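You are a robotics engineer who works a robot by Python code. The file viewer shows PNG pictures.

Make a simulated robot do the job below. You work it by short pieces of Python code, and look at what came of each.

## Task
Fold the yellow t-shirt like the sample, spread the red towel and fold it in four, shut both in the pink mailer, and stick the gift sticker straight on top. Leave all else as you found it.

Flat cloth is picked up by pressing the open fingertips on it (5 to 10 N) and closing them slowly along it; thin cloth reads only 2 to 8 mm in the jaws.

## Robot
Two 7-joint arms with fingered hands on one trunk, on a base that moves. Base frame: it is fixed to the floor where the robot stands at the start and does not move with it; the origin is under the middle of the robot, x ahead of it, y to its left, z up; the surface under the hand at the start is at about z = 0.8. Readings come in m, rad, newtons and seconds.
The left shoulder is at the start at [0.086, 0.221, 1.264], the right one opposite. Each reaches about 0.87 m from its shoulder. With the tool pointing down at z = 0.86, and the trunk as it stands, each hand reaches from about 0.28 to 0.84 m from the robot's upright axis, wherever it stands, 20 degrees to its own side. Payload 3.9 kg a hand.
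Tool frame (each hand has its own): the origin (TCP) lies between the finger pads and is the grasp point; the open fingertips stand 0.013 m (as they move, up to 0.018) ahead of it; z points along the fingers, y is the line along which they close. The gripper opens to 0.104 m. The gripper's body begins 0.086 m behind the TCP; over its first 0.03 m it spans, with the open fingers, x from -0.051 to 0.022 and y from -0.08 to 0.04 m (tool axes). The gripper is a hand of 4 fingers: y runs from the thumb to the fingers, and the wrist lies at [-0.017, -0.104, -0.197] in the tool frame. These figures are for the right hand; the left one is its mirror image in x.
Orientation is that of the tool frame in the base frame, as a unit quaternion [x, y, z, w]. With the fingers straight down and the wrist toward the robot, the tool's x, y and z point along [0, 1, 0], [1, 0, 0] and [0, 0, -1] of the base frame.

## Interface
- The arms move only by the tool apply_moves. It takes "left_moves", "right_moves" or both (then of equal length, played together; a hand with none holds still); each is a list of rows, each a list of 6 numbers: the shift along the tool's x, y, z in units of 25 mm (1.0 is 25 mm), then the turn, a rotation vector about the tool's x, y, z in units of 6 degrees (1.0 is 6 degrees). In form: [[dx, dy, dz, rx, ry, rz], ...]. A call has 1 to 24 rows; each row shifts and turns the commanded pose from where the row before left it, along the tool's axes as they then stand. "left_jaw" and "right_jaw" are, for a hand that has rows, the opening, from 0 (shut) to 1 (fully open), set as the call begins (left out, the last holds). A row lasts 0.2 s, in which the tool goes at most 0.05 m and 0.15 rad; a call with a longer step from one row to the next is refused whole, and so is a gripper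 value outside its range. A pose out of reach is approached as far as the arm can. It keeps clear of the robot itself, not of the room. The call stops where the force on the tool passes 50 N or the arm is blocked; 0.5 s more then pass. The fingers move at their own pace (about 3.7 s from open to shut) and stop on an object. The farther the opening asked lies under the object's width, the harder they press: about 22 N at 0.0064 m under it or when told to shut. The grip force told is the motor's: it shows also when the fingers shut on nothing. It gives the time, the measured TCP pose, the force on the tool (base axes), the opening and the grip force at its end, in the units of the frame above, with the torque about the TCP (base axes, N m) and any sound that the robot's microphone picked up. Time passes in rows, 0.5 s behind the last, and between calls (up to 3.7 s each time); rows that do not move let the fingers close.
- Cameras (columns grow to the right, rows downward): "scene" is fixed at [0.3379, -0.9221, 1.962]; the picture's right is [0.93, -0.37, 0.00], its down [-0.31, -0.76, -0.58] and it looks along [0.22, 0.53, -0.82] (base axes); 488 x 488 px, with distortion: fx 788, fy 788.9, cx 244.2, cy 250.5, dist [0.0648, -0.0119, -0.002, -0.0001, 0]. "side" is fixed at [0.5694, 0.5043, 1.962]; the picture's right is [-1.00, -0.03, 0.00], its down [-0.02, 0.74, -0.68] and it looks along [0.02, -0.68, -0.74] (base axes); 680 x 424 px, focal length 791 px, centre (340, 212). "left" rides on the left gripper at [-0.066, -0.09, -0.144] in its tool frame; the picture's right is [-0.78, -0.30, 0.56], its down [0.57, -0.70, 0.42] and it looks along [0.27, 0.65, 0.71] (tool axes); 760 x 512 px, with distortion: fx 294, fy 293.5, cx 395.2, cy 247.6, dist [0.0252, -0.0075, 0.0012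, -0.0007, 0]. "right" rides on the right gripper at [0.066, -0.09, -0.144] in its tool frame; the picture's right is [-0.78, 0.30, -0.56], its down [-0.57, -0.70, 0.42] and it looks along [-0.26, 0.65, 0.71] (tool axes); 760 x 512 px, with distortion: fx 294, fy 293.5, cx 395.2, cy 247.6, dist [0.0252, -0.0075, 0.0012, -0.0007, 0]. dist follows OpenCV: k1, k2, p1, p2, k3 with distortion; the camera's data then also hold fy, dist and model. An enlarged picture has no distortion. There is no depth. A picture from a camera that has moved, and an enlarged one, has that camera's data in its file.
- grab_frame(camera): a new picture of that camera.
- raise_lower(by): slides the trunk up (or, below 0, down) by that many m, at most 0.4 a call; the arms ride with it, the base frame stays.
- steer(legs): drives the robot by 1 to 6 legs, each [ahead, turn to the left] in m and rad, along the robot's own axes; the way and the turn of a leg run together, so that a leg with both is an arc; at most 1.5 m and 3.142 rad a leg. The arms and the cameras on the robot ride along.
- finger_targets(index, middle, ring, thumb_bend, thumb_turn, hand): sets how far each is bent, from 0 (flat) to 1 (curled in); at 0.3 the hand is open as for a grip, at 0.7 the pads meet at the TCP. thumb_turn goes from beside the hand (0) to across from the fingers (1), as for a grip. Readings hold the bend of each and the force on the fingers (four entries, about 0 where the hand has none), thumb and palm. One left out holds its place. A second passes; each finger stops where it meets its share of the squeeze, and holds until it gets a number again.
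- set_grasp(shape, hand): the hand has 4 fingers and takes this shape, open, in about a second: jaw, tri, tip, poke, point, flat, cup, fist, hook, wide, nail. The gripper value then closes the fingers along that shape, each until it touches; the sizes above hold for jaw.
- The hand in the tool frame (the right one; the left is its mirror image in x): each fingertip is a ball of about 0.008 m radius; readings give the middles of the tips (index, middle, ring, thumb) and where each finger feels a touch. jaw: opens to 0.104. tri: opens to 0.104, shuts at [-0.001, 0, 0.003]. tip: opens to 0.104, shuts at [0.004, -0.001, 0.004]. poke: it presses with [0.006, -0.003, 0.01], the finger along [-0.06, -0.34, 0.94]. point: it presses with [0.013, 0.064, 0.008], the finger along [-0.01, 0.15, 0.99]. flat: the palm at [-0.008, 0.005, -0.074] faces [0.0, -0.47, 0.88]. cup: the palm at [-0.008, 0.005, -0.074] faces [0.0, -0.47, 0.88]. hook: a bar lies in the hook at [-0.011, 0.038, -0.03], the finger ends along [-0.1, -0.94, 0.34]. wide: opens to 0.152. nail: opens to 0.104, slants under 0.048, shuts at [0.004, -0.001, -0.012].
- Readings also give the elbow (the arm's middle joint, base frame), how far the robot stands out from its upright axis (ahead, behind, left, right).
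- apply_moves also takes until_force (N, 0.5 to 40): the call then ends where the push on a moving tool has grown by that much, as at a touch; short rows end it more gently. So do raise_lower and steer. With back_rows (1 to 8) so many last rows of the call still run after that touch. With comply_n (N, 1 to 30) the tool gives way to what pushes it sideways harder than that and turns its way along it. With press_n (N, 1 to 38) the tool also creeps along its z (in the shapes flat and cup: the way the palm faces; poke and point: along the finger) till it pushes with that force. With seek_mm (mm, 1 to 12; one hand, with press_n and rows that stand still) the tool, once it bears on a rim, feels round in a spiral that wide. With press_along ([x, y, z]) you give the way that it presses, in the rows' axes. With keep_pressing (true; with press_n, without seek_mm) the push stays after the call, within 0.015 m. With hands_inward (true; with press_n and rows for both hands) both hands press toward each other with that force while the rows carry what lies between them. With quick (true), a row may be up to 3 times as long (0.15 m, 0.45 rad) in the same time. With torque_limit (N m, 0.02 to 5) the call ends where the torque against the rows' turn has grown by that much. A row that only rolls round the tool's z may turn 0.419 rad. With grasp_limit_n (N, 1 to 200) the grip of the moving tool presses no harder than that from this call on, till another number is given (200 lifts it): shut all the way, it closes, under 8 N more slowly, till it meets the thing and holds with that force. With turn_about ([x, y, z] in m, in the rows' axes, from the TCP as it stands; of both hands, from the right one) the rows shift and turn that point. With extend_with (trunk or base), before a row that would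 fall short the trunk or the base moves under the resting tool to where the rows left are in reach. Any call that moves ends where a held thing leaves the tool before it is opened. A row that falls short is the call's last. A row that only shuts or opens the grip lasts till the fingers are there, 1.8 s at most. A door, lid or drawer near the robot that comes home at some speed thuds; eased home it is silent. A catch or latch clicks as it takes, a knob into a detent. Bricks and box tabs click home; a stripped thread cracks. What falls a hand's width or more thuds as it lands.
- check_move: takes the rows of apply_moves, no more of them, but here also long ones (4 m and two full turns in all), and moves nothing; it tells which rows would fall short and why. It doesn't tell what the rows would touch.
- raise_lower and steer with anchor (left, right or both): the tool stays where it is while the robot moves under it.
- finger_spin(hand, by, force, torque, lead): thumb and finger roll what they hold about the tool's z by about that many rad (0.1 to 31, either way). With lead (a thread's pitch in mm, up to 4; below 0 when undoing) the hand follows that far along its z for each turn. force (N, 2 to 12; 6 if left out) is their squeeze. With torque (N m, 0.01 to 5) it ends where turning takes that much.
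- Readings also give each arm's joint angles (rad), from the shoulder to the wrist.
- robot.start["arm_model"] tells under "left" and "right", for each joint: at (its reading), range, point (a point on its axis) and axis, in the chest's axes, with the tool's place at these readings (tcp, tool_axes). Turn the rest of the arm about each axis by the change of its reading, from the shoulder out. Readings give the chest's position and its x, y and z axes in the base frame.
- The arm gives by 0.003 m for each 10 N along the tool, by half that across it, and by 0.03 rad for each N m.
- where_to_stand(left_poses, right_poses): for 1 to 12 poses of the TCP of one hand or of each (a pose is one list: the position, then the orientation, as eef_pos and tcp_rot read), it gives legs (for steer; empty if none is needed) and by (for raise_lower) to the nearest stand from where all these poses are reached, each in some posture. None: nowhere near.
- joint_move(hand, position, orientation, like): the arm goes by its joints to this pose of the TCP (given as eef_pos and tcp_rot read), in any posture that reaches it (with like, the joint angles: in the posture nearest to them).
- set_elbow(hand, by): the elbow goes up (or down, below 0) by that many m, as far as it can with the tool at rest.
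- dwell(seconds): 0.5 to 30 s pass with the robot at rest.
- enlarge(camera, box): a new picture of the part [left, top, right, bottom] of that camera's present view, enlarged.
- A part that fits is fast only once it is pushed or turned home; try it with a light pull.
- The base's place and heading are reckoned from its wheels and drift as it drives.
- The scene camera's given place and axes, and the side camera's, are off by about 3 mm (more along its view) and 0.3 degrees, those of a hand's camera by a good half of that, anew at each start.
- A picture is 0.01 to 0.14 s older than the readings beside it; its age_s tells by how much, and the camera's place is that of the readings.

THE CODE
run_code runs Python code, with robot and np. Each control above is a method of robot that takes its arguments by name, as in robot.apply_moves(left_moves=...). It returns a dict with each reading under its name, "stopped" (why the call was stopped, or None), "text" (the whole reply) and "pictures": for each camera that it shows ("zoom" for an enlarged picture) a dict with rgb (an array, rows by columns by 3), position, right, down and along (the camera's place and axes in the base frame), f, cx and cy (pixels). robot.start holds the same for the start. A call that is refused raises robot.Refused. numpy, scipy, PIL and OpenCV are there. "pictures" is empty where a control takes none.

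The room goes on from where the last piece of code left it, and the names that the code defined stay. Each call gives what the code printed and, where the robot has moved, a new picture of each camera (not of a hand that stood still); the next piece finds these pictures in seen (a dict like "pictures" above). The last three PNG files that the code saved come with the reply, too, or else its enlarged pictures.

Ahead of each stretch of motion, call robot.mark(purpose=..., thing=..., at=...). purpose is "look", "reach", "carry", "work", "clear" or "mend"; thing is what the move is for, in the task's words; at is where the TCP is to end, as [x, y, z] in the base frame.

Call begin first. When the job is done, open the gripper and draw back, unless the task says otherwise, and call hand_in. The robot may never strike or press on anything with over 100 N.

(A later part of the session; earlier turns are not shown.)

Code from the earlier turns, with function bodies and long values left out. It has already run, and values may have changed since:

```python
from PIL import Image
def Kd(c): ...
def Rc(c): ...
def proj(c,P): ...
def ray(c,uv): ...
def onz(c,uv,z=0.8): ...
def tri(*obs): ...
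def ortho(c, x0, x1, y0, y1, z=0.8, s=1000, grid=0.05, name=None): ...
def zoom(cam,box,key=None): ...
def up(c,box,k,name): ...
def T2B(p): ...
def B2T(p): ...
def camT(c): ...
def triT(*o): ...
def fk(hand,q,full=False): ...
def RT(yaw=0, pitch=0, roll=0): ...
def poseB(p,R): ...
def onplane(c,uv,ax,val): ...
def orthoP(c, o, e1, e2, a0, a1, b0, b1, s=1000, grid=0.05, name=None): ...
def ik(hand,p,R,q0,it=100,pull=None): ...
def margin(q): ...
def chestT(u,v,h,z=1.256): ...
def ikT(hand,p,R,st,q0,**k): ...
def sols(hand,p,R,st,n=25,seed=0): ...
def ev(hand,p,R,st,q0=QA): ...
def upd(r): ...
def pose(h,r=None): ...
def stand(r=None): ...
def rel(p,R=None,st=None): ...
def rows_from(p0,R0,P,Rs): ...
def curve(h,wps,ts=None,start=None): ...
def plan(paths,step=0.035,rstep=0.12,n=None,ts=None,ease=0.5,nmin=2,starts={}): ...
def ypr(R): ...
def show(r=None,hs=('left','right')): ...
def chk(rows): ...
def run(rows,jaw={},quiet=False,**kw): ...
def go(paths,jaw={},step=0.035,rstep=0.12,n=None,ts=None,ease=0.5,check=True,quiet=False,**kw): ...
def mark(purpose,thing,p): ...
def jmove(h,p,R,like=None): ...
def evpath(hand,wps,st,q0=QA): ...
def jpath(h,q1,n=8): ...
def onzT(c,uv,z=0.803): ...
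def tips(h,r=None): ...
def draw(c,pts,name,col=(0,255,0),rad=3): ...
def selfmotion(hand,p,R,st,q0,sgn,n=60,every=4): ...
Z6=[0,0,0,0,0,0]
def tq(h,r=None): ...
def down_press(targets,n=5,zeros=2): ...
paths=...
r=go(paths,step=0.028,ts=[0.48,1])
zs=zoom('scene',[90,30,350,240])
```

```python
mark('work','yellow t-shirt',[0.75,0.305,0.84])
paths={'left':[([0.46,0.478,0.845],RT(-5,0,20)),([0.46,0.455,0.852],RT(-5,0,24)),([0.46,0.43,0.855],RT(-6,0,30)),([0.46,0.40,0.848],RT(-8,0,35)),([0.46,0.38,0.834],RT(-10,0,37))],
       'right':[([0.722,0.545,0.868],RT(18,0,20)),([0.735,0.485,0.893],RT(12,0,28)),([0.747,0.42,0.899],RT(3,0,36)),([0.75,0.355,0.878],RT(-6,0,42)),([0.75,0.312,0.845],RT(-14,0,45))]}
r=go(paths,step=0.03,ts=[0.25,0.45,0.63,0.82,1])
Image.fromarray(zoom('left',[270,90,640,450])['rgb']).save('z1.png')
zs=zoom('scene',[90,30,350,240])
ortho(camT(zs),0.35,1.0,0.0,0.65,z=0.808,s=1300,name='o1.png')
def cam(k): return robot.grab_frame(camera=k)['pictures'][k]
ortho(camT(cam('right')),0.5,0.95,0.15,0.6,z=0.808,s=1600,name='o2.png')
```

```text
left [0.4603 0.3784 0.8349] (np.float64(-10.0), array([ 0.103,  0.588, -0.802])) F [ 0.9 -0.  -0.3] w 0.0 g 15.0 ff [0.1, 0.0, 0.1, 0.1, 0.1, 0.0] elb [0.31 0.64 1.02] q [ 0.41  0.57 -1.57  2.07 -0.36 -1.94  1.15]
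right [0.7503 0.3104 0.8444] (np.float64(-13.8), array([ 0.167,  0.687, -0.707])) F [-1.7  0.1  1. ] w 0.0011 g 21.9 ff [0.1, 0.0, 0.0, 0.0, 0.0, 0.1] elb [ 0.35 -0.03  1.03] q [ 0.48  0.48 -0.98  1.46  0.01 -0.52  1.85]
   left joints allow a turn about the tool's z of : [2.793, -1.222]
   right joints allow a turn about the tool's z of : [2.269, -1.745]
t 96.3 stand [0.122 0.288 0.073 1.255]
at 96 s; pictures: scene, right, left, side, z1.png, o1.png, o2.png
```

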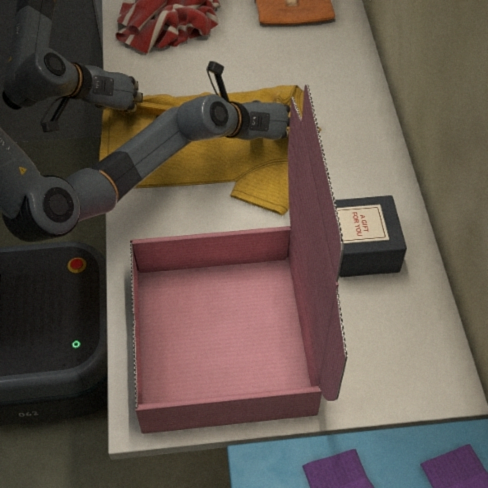

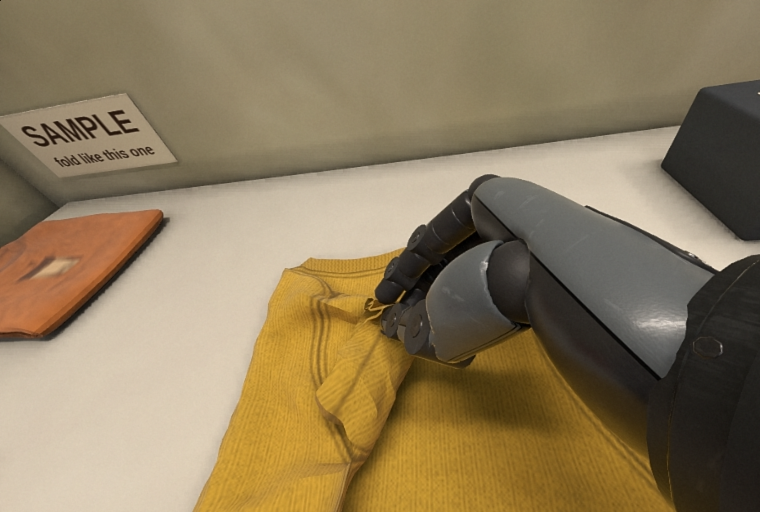

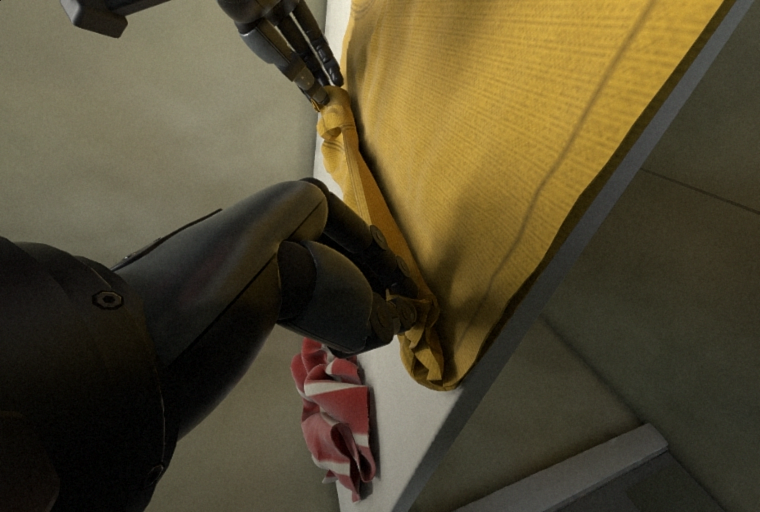

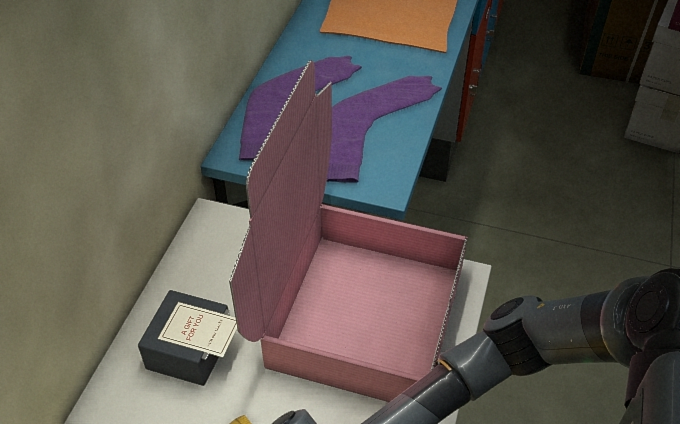

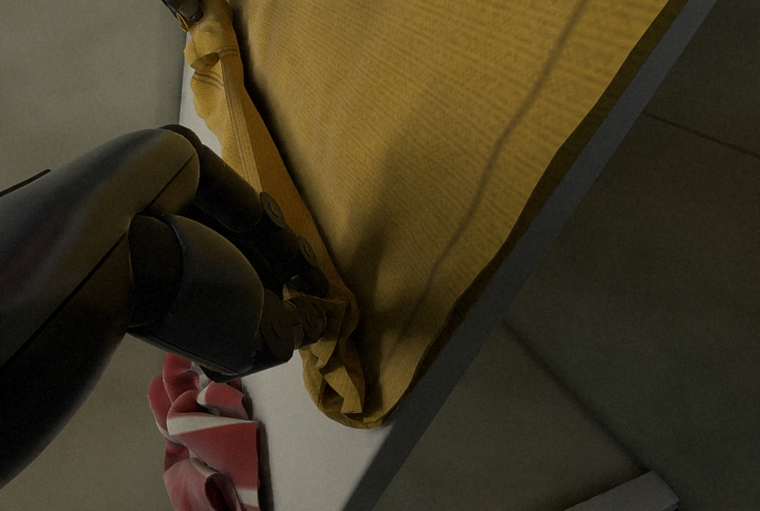

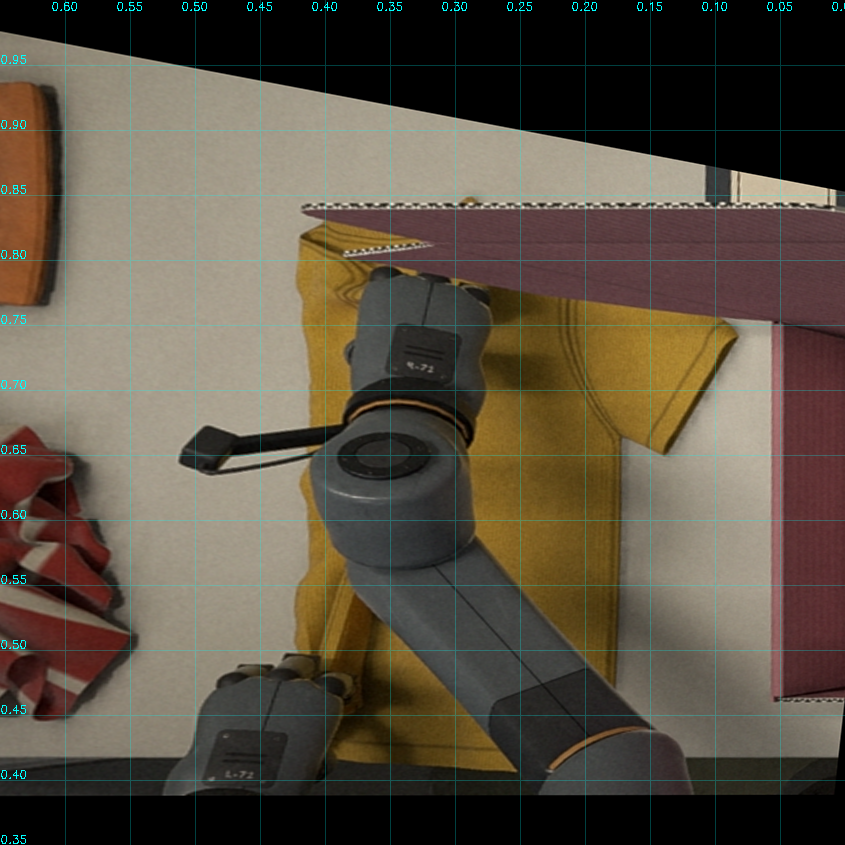

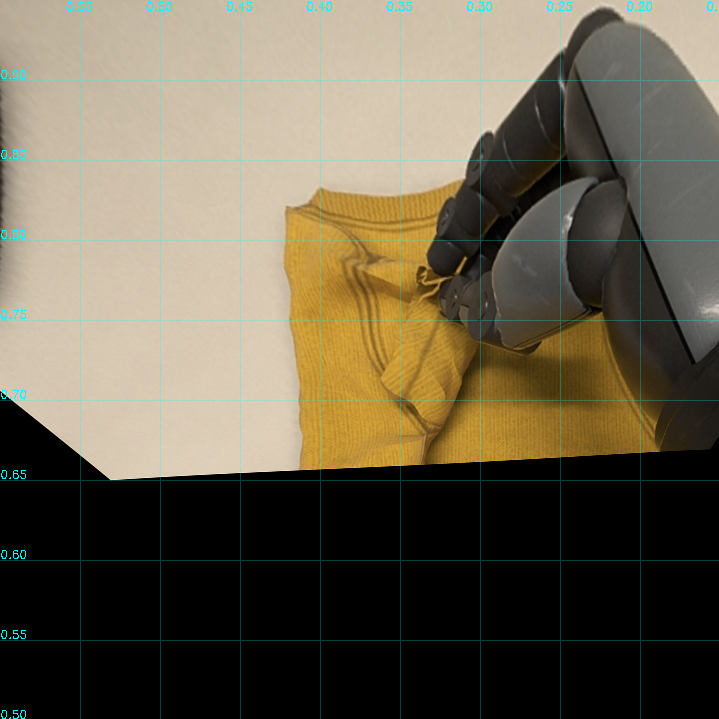

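```python
mark('clear','yellow t-shirt',[0.70,0.25,0.90])
r=go({'left':[([0.459,0.373,0.828],RT(-10,0,37))],'right':[([0.744,0.30,0.838],RT(-14,0,45))]},n=2,quiet=True)
r=run({'left':[Z6]*4,'right':[Z6]*4},jaw={'left':0.3,'right':0.3},grasp_limit_n=200,quiet=True)
paths={'left':[([0.465,0.355,0.862],RT(-12,0,30)),([0.52,0.37,0.90],RT(-20,0,10))],
       'right':[([0.742,0.27,0.875],RT(-10,0,38)),([0.64,0.17,0.90],RT(0,0,10))]}
r=go(paths,step=0.035,ts=[0.35,1],jaw={'left':0.66,'right':0.66})
zs=zoom('scene',[90,30,350,240])
ortho(camT(zs),0.35,1.0,0.0,0.65,z=0.808,s=1300,name='o1.png')
ortho(camT(cam('right')),0.38,0.95,0.05,0.6,z=0.808,s=1500,name='o2.png')
ortho(camT(cam('left')),0.38,0.95,0.05,0.6,z=0.808,s=1500,name='o3.png')
```

```text
left [0.5201 0.3705 0.9003] (np.float64(-20.0), array([ 0.061,  0.163, -0.985])) F [ 0.1 -0.2 -0.1] w 0.0673 g 0.1 ff [0.0, 0.0, 0.0, 0.0, 0.0, 0.1] elb [0.31 0.72 1.08] q [ 0.4   0.92 -1.23  2.39 -0.   -1.42  1.09]
right [0.64   0.1699 0.8993] (np.float64(-0.0), array([ 0.006,  0.176, -0.984])) F [ 0.2 -0.   0.4] w 0.0663 g 0.1 ff [0.0, 0.0, 0.0, 0.0, 0.0, 0.0] elb [ 0.34 -0.16  1.15] q [ 0.61  1.12 -1.18  2.16  0.33 -1.01  1.51]
   left joints allow a turn about the tool's z of : [3.491, -1.396]
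   right joints allow a turn about the tool's z of : [1.745, -0.873]
t 102.0 stand [0.122 0.288 0.073 1.255]
at 102 s; pictures: scene, right, left, side, o1.png, o2.png, o3.png
```

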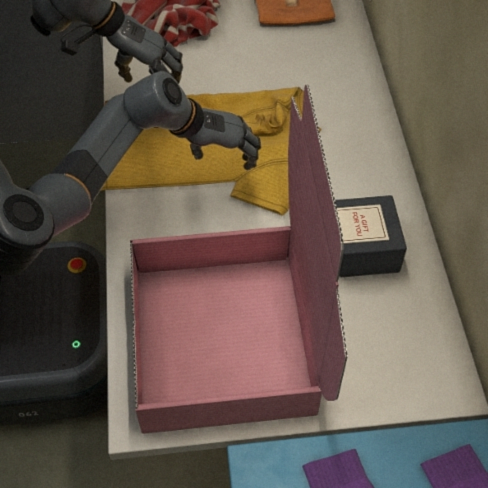

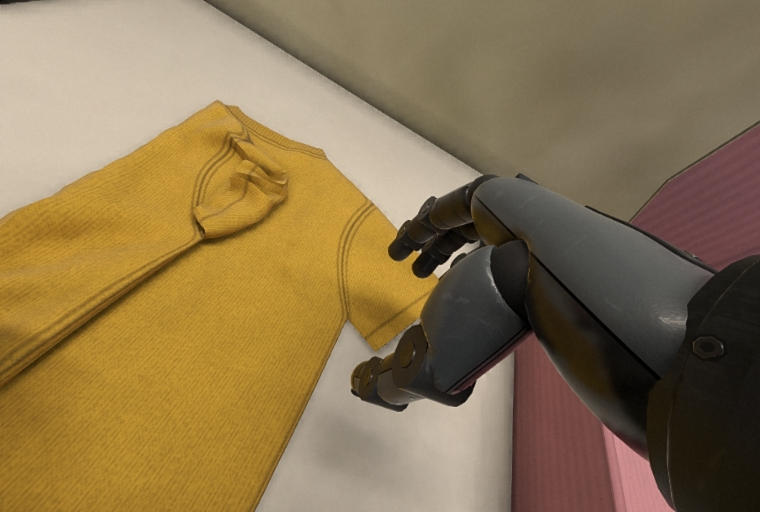

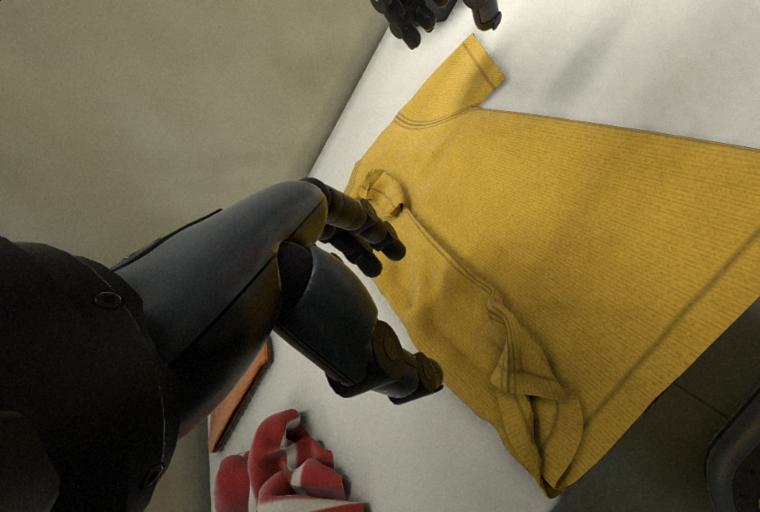

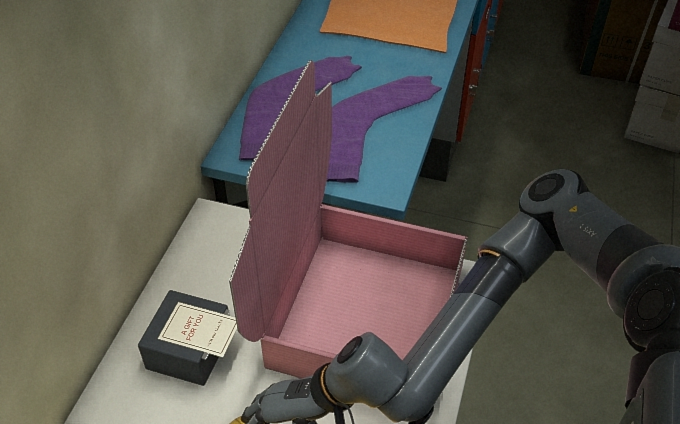

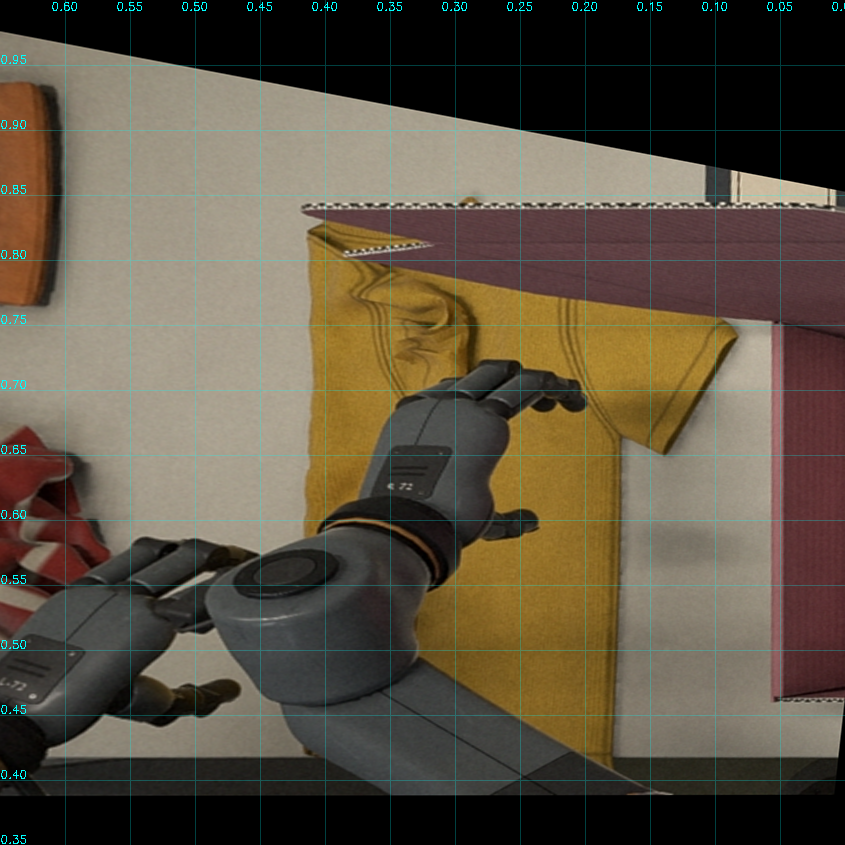

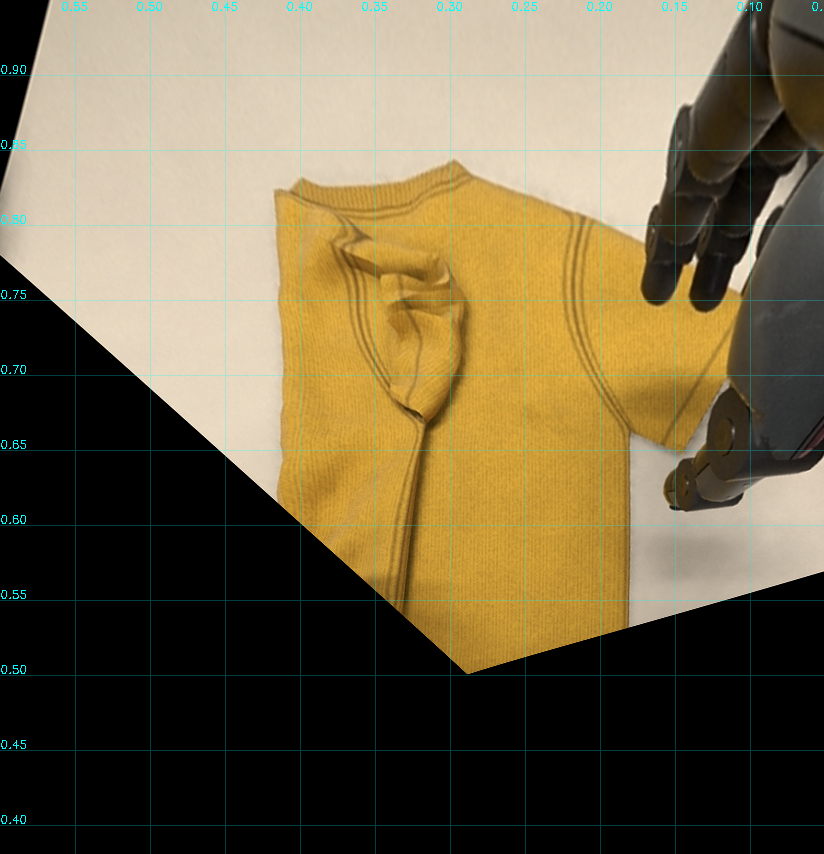

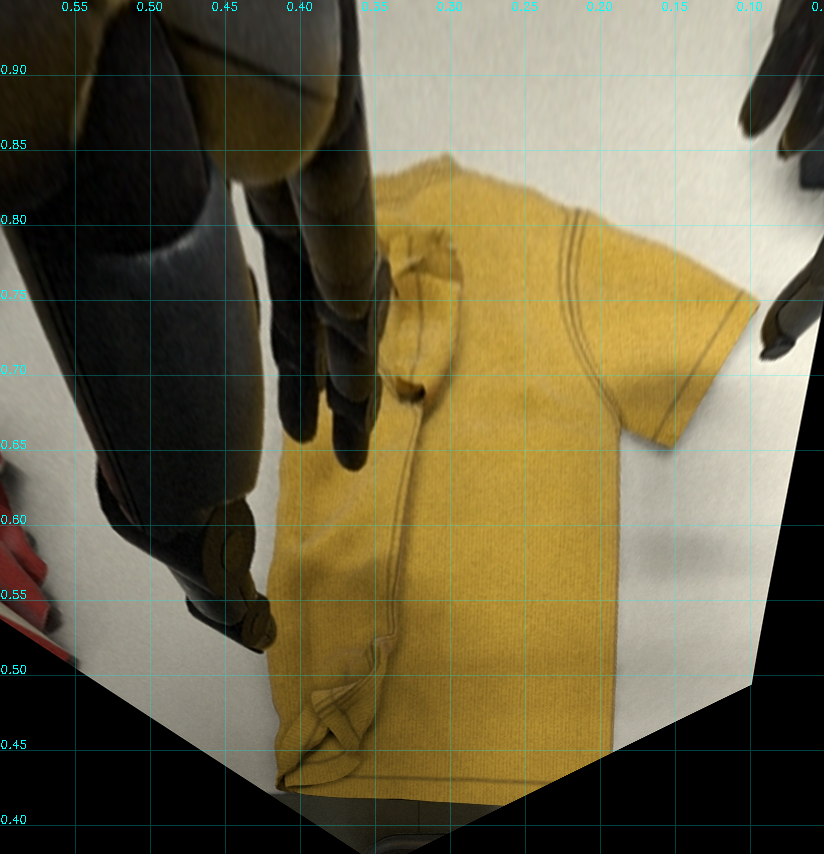

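```python
zl=zoom('left',[450,280,620,505]); zr=zoom('right',[160,90,330,260]); zl2=zoom('left',[330,140,450,240])
```

```text
at 102 s; pictures: 175_zoom.png, 176_zoom.png, 177_zoom.png
```

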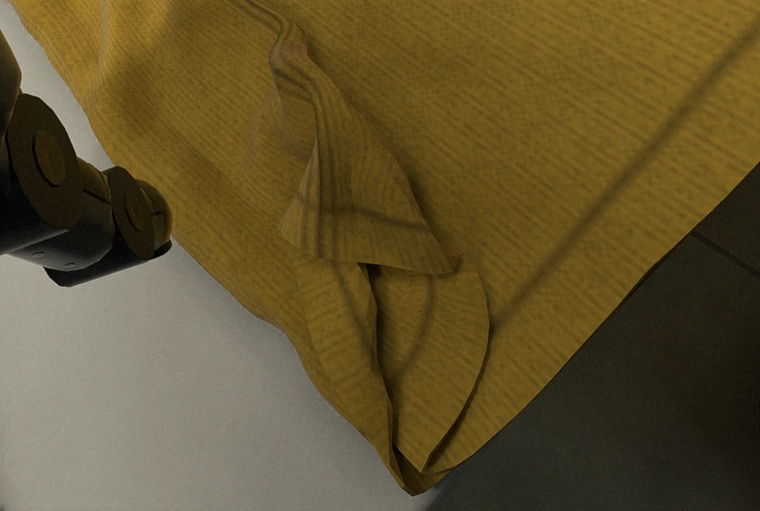

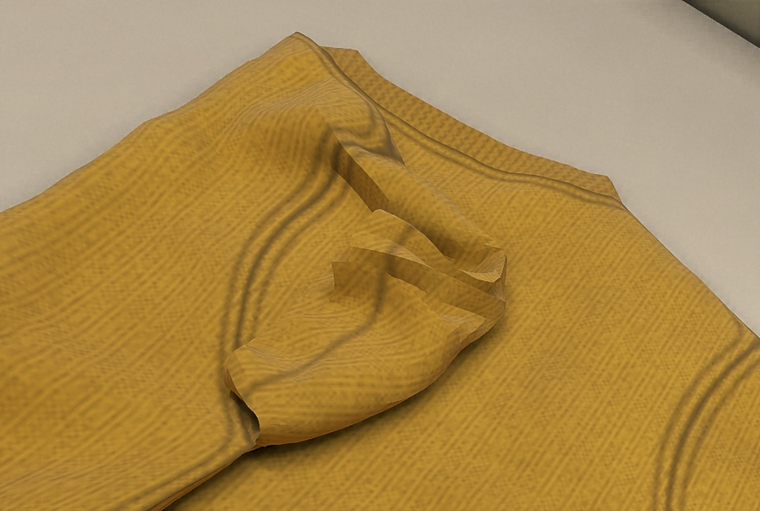

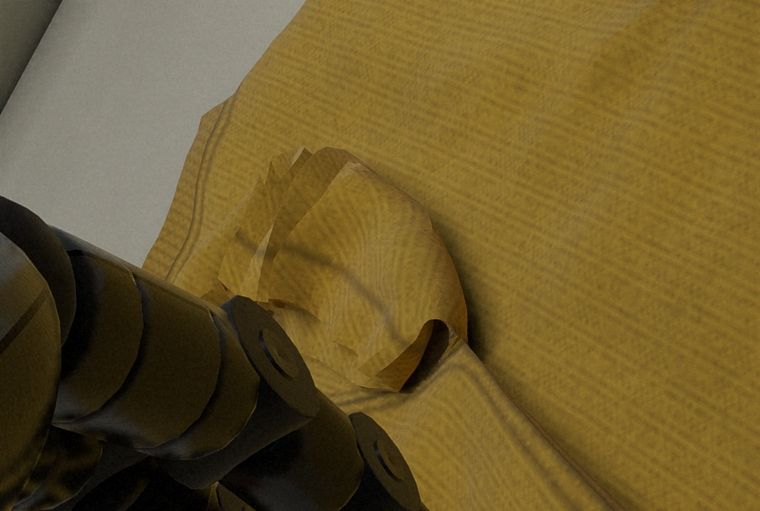

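```python
mark('work','yellow t-shirt',[0.722,0.35,0.818])
paths={'left':[([0.55,0.375,0.895],RT(-30,0,5)),([0.70,0.36,0.865],RT(-70,2)),([0.72,0.35,0.836],RT(-76,2))],
       'right':[([0.55,0.175,0.885],RT(2,0,4)),([0.48,0.19,0.85],RT(3,1)),([0.471,0.193,0.83],RT(3,1))]}
r=go(paths,ts=[0.3,0.8,1],jaw={'left':0.3,'right':0.68},step=0.03)
print(tips('left'))
z=zoom('left',[310,190,500,400]); t=tips('left').copy(); t[:,2]=0.815; draw(z,t,'d1.png',rad=10)
z=zoom('right',[250,200,480,450]); t=tips('right').copy(); t[:,2]=0.804; draw(z,t,'d2.png',rad=10)
```

```text
left [0.72   0.3493 0.836 ] (np.float64(-76.2), array([ 0.007, -0.035, -0.999])) F [0.1 0.1 0.2] w 0.0321 g 0.1 ff [0.0, 0.1, 0.0, 0.1, 0.0, 0.1] elb [0.44 0.65 1.15] q [ 0.96  0.74 -1.22  1.42  1.66 -0.74 -0.72]
right [0.4709 0.1939 0.8302] (np.float64(2.8), array([ 0.01 , -0.003, -1.   ])) F [ 0.4 -0.2  0.1] w 0.0692 g 0.0 ff [0.0, 0.1, 0.1, 0.1, 0.0, 0.0] elb [ 0.29 -0.16  1.1 ] q [ 0.36  1.02 -1.48  2.33 -0.24 -1.32  1.64]
   left joints allow a turn about the tool's z of : [0.873, -0.175]
   right joints allow a turn about the tool's z of : [1.396, -1.745]
t 105.9 stand [0.122 0.288 0.073 1.255]
[[0.7161 0.3248 0.8337]
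 [0.7358 0.3291 0.8324]
 [0.7568 0.3348 0.8367]
 [0.7143 0.3726 0.8324]]
at 106 s; pictures: scene, right, left, side, d1.png, d2.png
```

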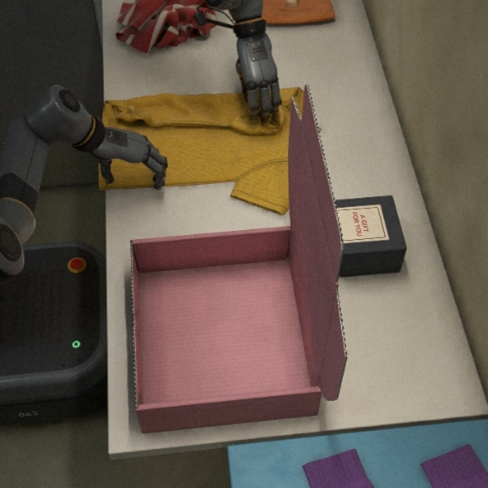

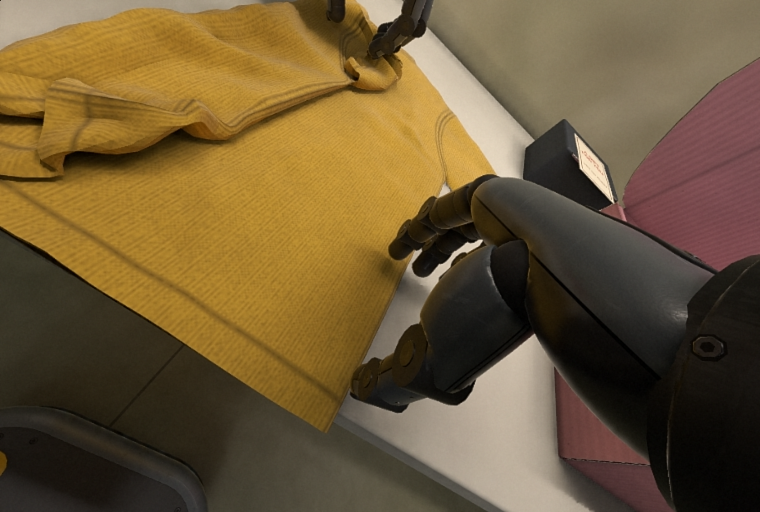

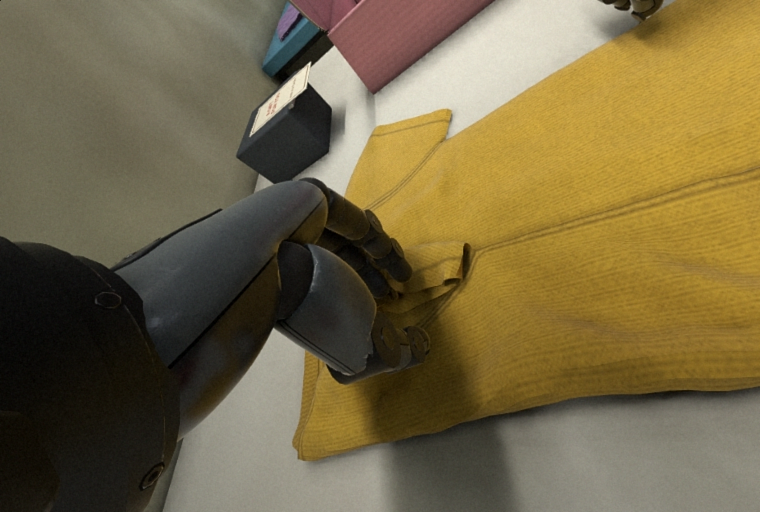

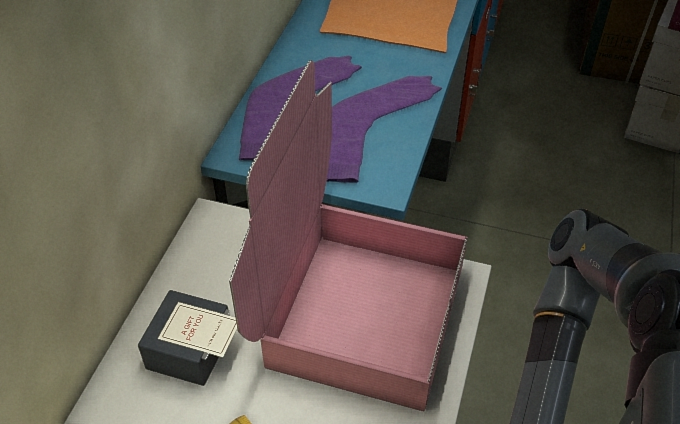

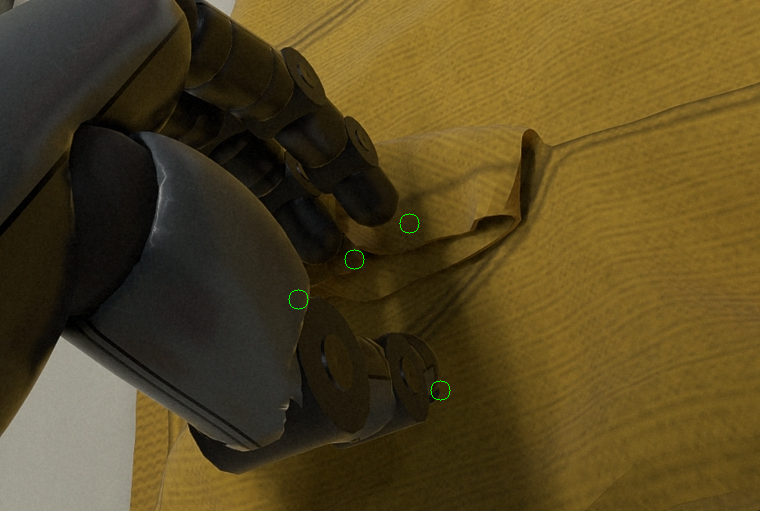

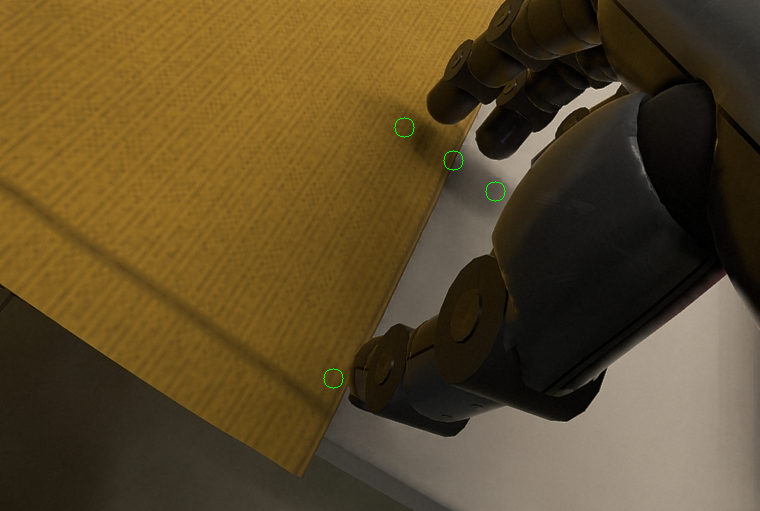

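```python
r=down_press({'left':([0.721,0.346,0.821],RT(-76,2))},n=2.5,zeros=3); show(r,['left']); print(tq('left'))
r=run({'left':[[0,0.029/10/0.025,0,0,0,0]]*10},jaw={'left':0.88},press_n=2.5,quiet=True); show(r,['left']); print(tq('left'))
Image.fromarray(zoom('left',[310,150,540,420])['rgb']).save('z1.png')
Image.fromarray(zoom('scene',[200,70,320,190])['rgb']).save('z2.png')
```

```text
left [0.7212 0.3462 0.8184] (np.float64(-75.7), array([ 0.01 , -0.028, -1.   ])) F [-0.3  0.2  2.6] w 0.0325 g 0.0 ff [0.1, 0.0, 0.1, 0.0, 0.0, 0.0] elb [0.44 0.64 1.14] q [ 0.95  0.7  -1.23  1.37  1.64 -0.72 -0.72]
   left_mean force : [0.0, 0.19, 1.82]
   right_mean force : [0.19, -0.2, 0.13]
   left joints allow a turn about the tool's z of : [0.873, -0.175]
t 107.4 stand [0.122 0.288 0.073 1.255]
(array([-0.2 , -0.22, -2.61]), array([-0.04 ,  0.011, -0.01 ]))
left [0.7281 0.3174 0.8174] (np.float64(-75.8), array([ 0.009, -0.027, -1.   ])) F [0.2 0.2 0.8] w 0.0836 g 0.4 ff [0.0, 0.0, 0.1, 0.0, 0.1, 0.0] elb [0.45 0.62 1.14] q [ 0.97  0.61 -1.24  1.3   1.61 -0.72 -0.69]
   left joints allow a turn about the tool's z of : [0.698, -0.175]
t 109.8 stand [0.122 0.288 0.073 1.255]
(array([ 0.2 , -0.08, -0.8 ]), array([-0.01 , -0.02 ,  0.009]))
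at 110 s; pictures: scene, left, side, z1.png, z2.png
```

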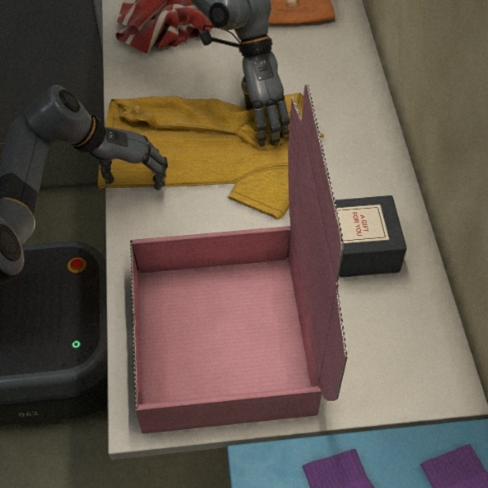

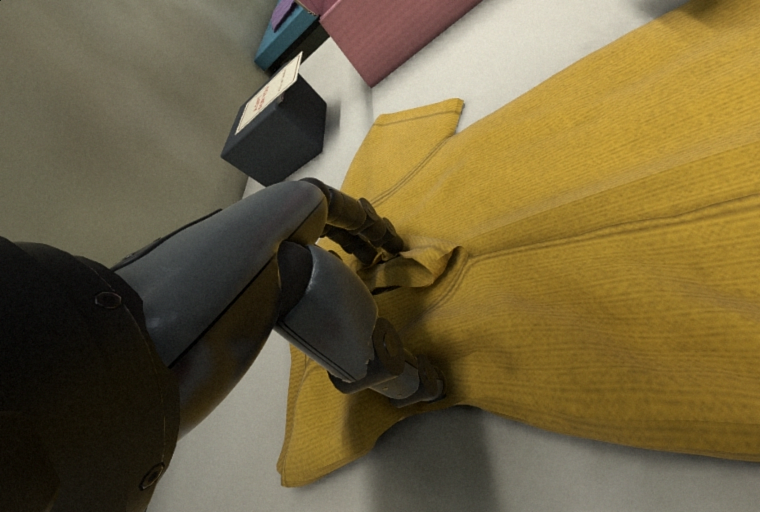

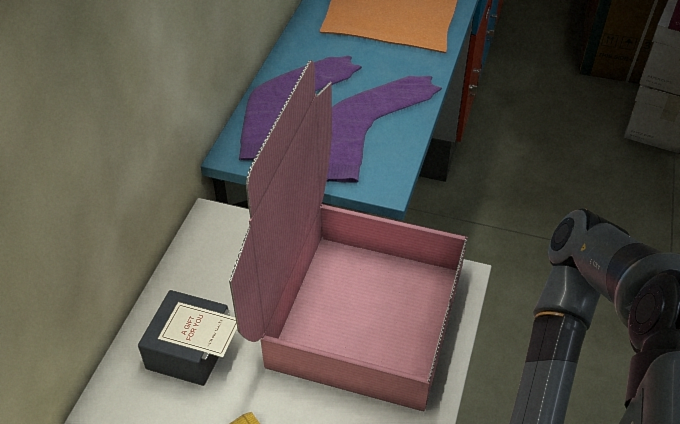

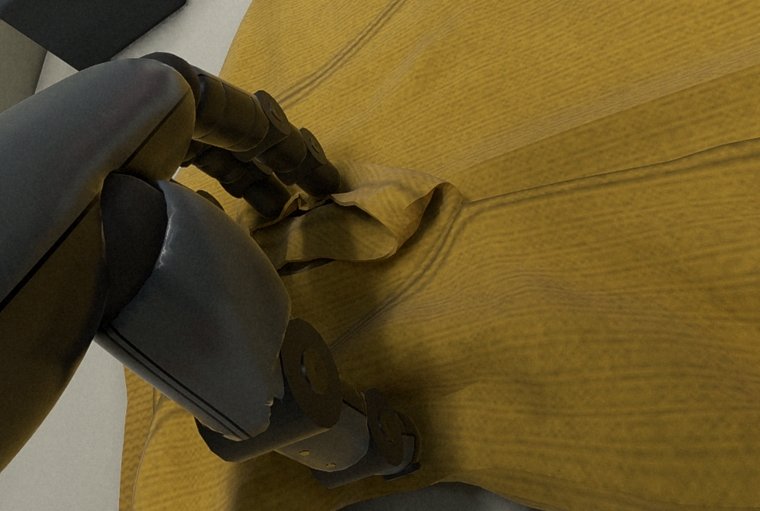

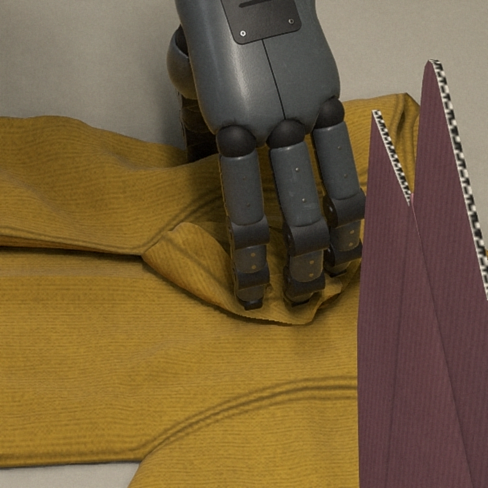

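```python
ortho(camT(cam('left')),0.45,0.9,0.05,0.5,z=0.806,s=1800,name='o1.png')
zs=zoom('scene',[90,30,350,240])
ortho(camT(zs),0.35,1.0,0.0,0.65,z=0.806,s=1300,name='o2.png')
print(tips('left'))
```

```text
[[0.7285 0.2681 0.8155]
 [0.7518 0.2675 0.8143]
 [0.7722 0.28   0.8184]
 [0.7166 0.3627 0.8134]]
at 110 s; pictures: o1.png, o2.png
```

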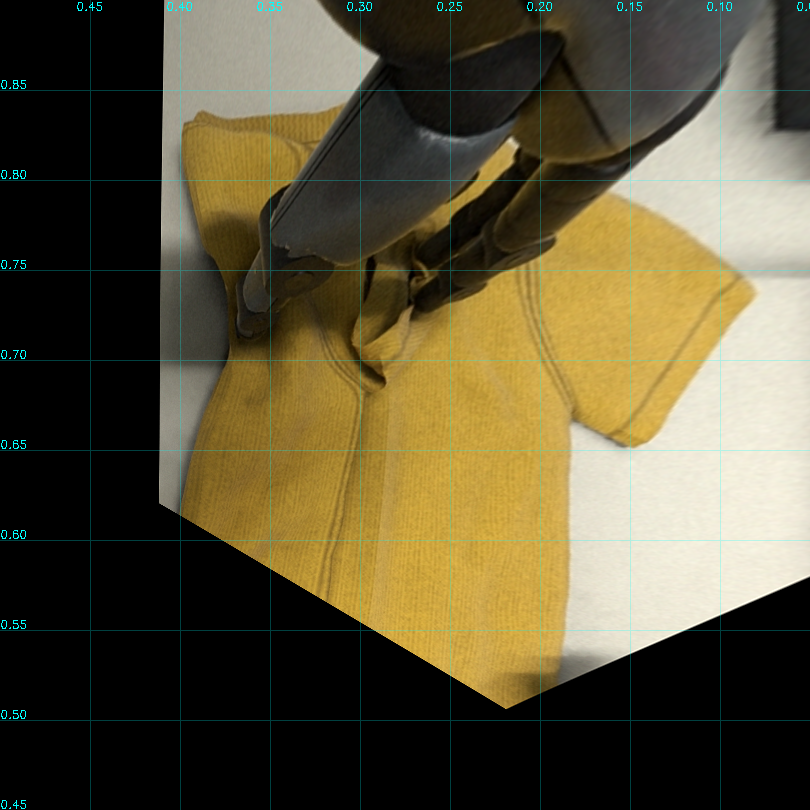

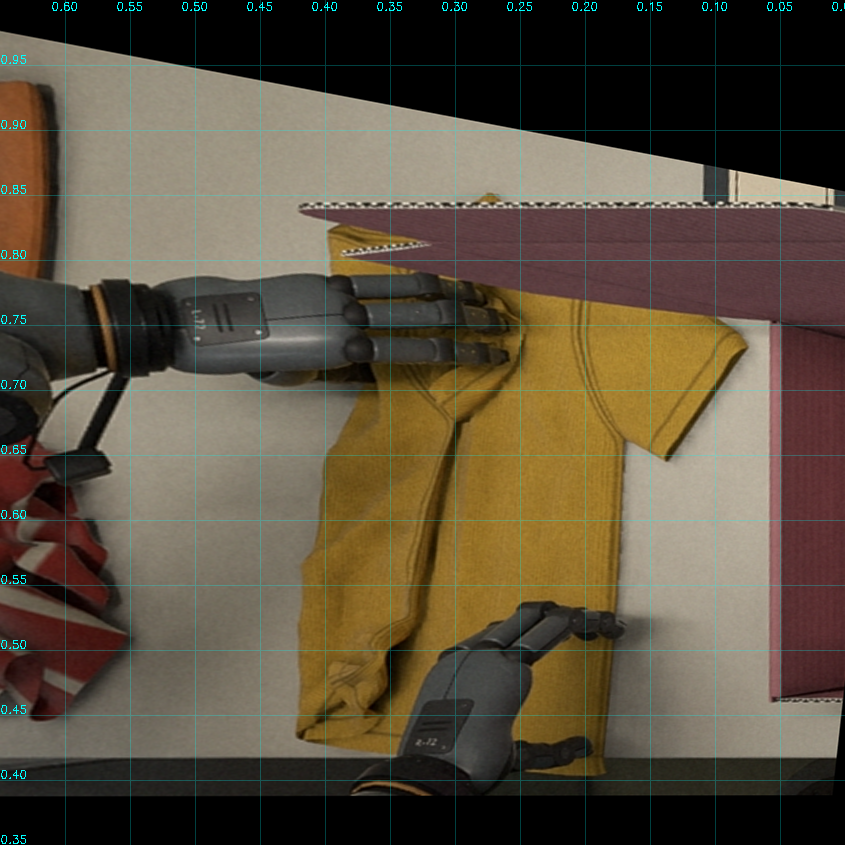

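```python
mark('mend','yellow t-shirt',[0.72,0.356,0.817])
p,R=pose('left')
rows=plan({'left':[(p+[-0.008,0.04,0],R)]},n=7,ease=0.3)
r=run(rows,press_n=3,quiet=True); show(r,['left'])
ortho(camT(cam('left')),0.45,0.9,0.05,0.5,z=0.806,s=1800,name='o1.png')
zs=zoom('scene',[90,30,350,240])
ortho(camT(zs),0.35,1.0,0.0,0.65,z=0.806,s=1300,name='o2.png')
```

```text
left [0.7197 0.358  0.8162] (np.float64(-75.7), array([ 0.011, -0.026, -1.   ])) F [ 0.2 -1.1  2.8] w 0.0844 g 0.9 ff [0.1, 0.0, 0.0, 0.1, 0.0, 0.1] elb [0.43 0.65 1.14] q [ 0.92  0.72 -1.2   1.38  1.64 -0.73 -0.74]
   left joints allow a turn about the tool's z of : [0.873, -0.175]
t 112.0 stand [0.122 0.288 0.073 1.255]
at 112 s; pictures: scene, left, side, o1.png, o2.png
```

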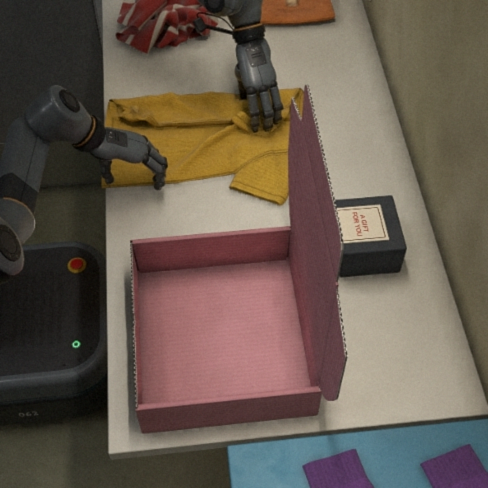

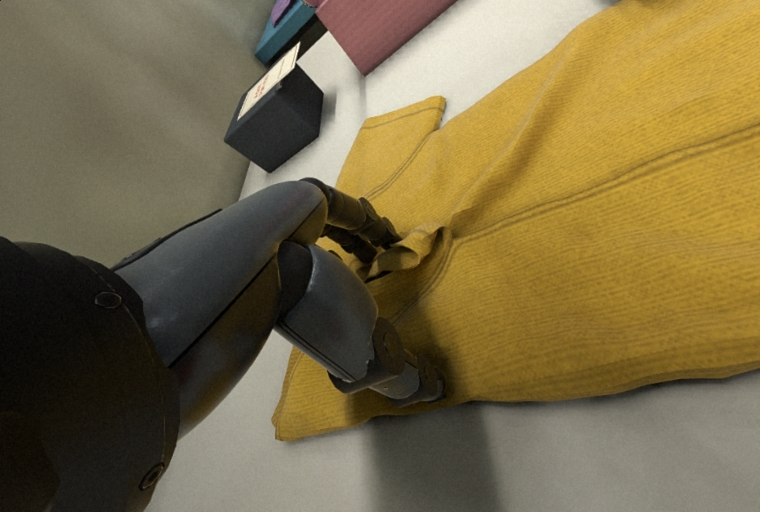

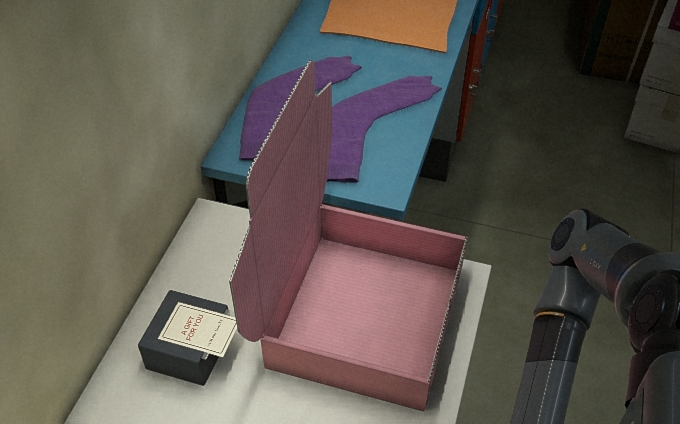

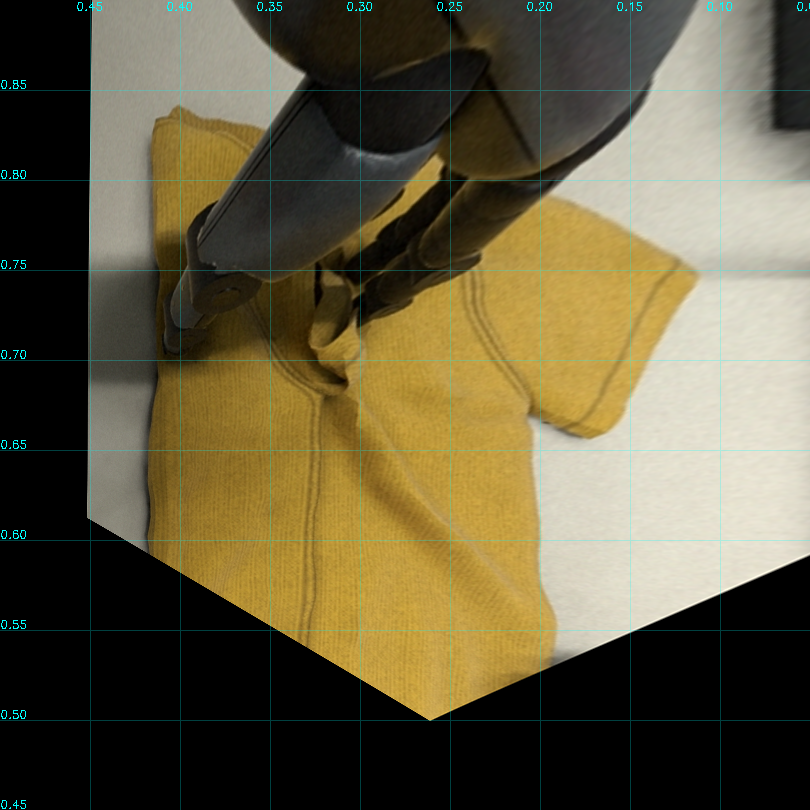

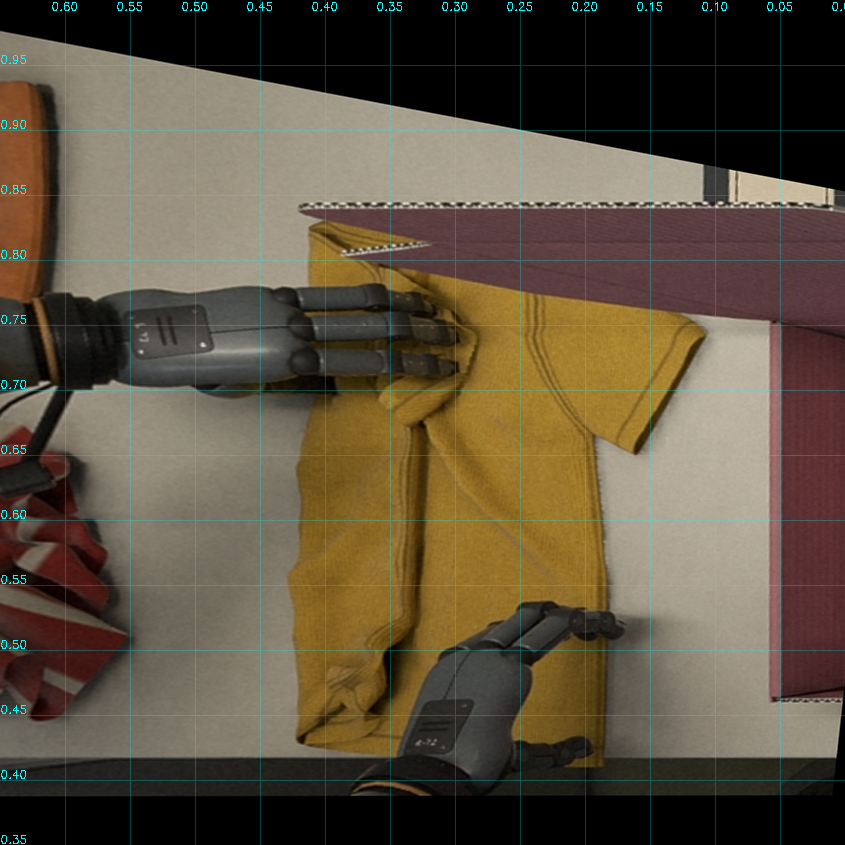

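```python
mark('reach','yellow t-shirt',[0.7255,0.145,0.824])
paths={'left':[([0.72,0.352,0.85],RT(-72,2)),([0.722,0.20,0.865],RT(-42,1)),([0.7255,0.145,0.826],RT(-33,1))],
       'right':[([0.471,0.196,0.83],RT(3,1)),([0.471,0.2,0.828],RT(3,1)),([0.472,0.203,0.825],RT(3,1))]}
r=go(paths,ts=[0.2,0.72,1],jaw={'left':0.62},step=0.035)
print(tips('left'))
z=zoom('left',[310,190,520,430]); t=tips('left').copy(); t[:,2]=0.804; draw(z,t,'d1.png',rad=10)
z=zoom('right',[250,200,480,450]); t=tips('right').copy(); t[:,2]=0.804; draw(z,t,'d2.png',rad=10)
```

```text
STOPPED: stopped in row 5 (left hand): the held thing left the tool; the commanded pose is now the measured one
left [0.721  0.3399 0.8525] (np.float64(-67.3), array([ 0.011, -0.032, -0.999])) F [0.1 0.  0.1] w 0.0619 g 0.0 ff [0.0, 0.1, 0.0, 0.0, 0.1, 0.0] elb [0.43 0.66 1.15] q [ 0.95  0.78 -1.24  1.54  1.44 -0.67 -0.38]
right [0.4717 0.1965 0.8301] (np.float64(3.3), array([ 0.02 ,  0.003, -1.   ])) F [-0.2  0.   0.1] w 0.0692 g 0.1 ff [0.0, 0.0, 0.0, 0.1, 0.0, 0.0] elb [ 0.29 -0.16  1.09] q [ 0.36  1.01 -1.48  2.32 -0.25 -1.32  1.64]
   left joints allow a turn about the tool's z of : [1.222, -3.142]
   right joints allow a turn about the tool's z of : [1.396, -1.745]
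   stopped in row 5 (left hand) : the held thing left the tool; the commanded pose is now the measured one
t 113.5 stand [0.122 0.288 0.073 1.255]
[[0.727  0.2993 0.8494]
 [0.7469 0.3066 0.8497]
 [0.7662 0.3158 0.8539]
 [0.7065 0.3765 0.8479]]
at 114 s; pictures: scene, left, side, d1.png, d2.png
```

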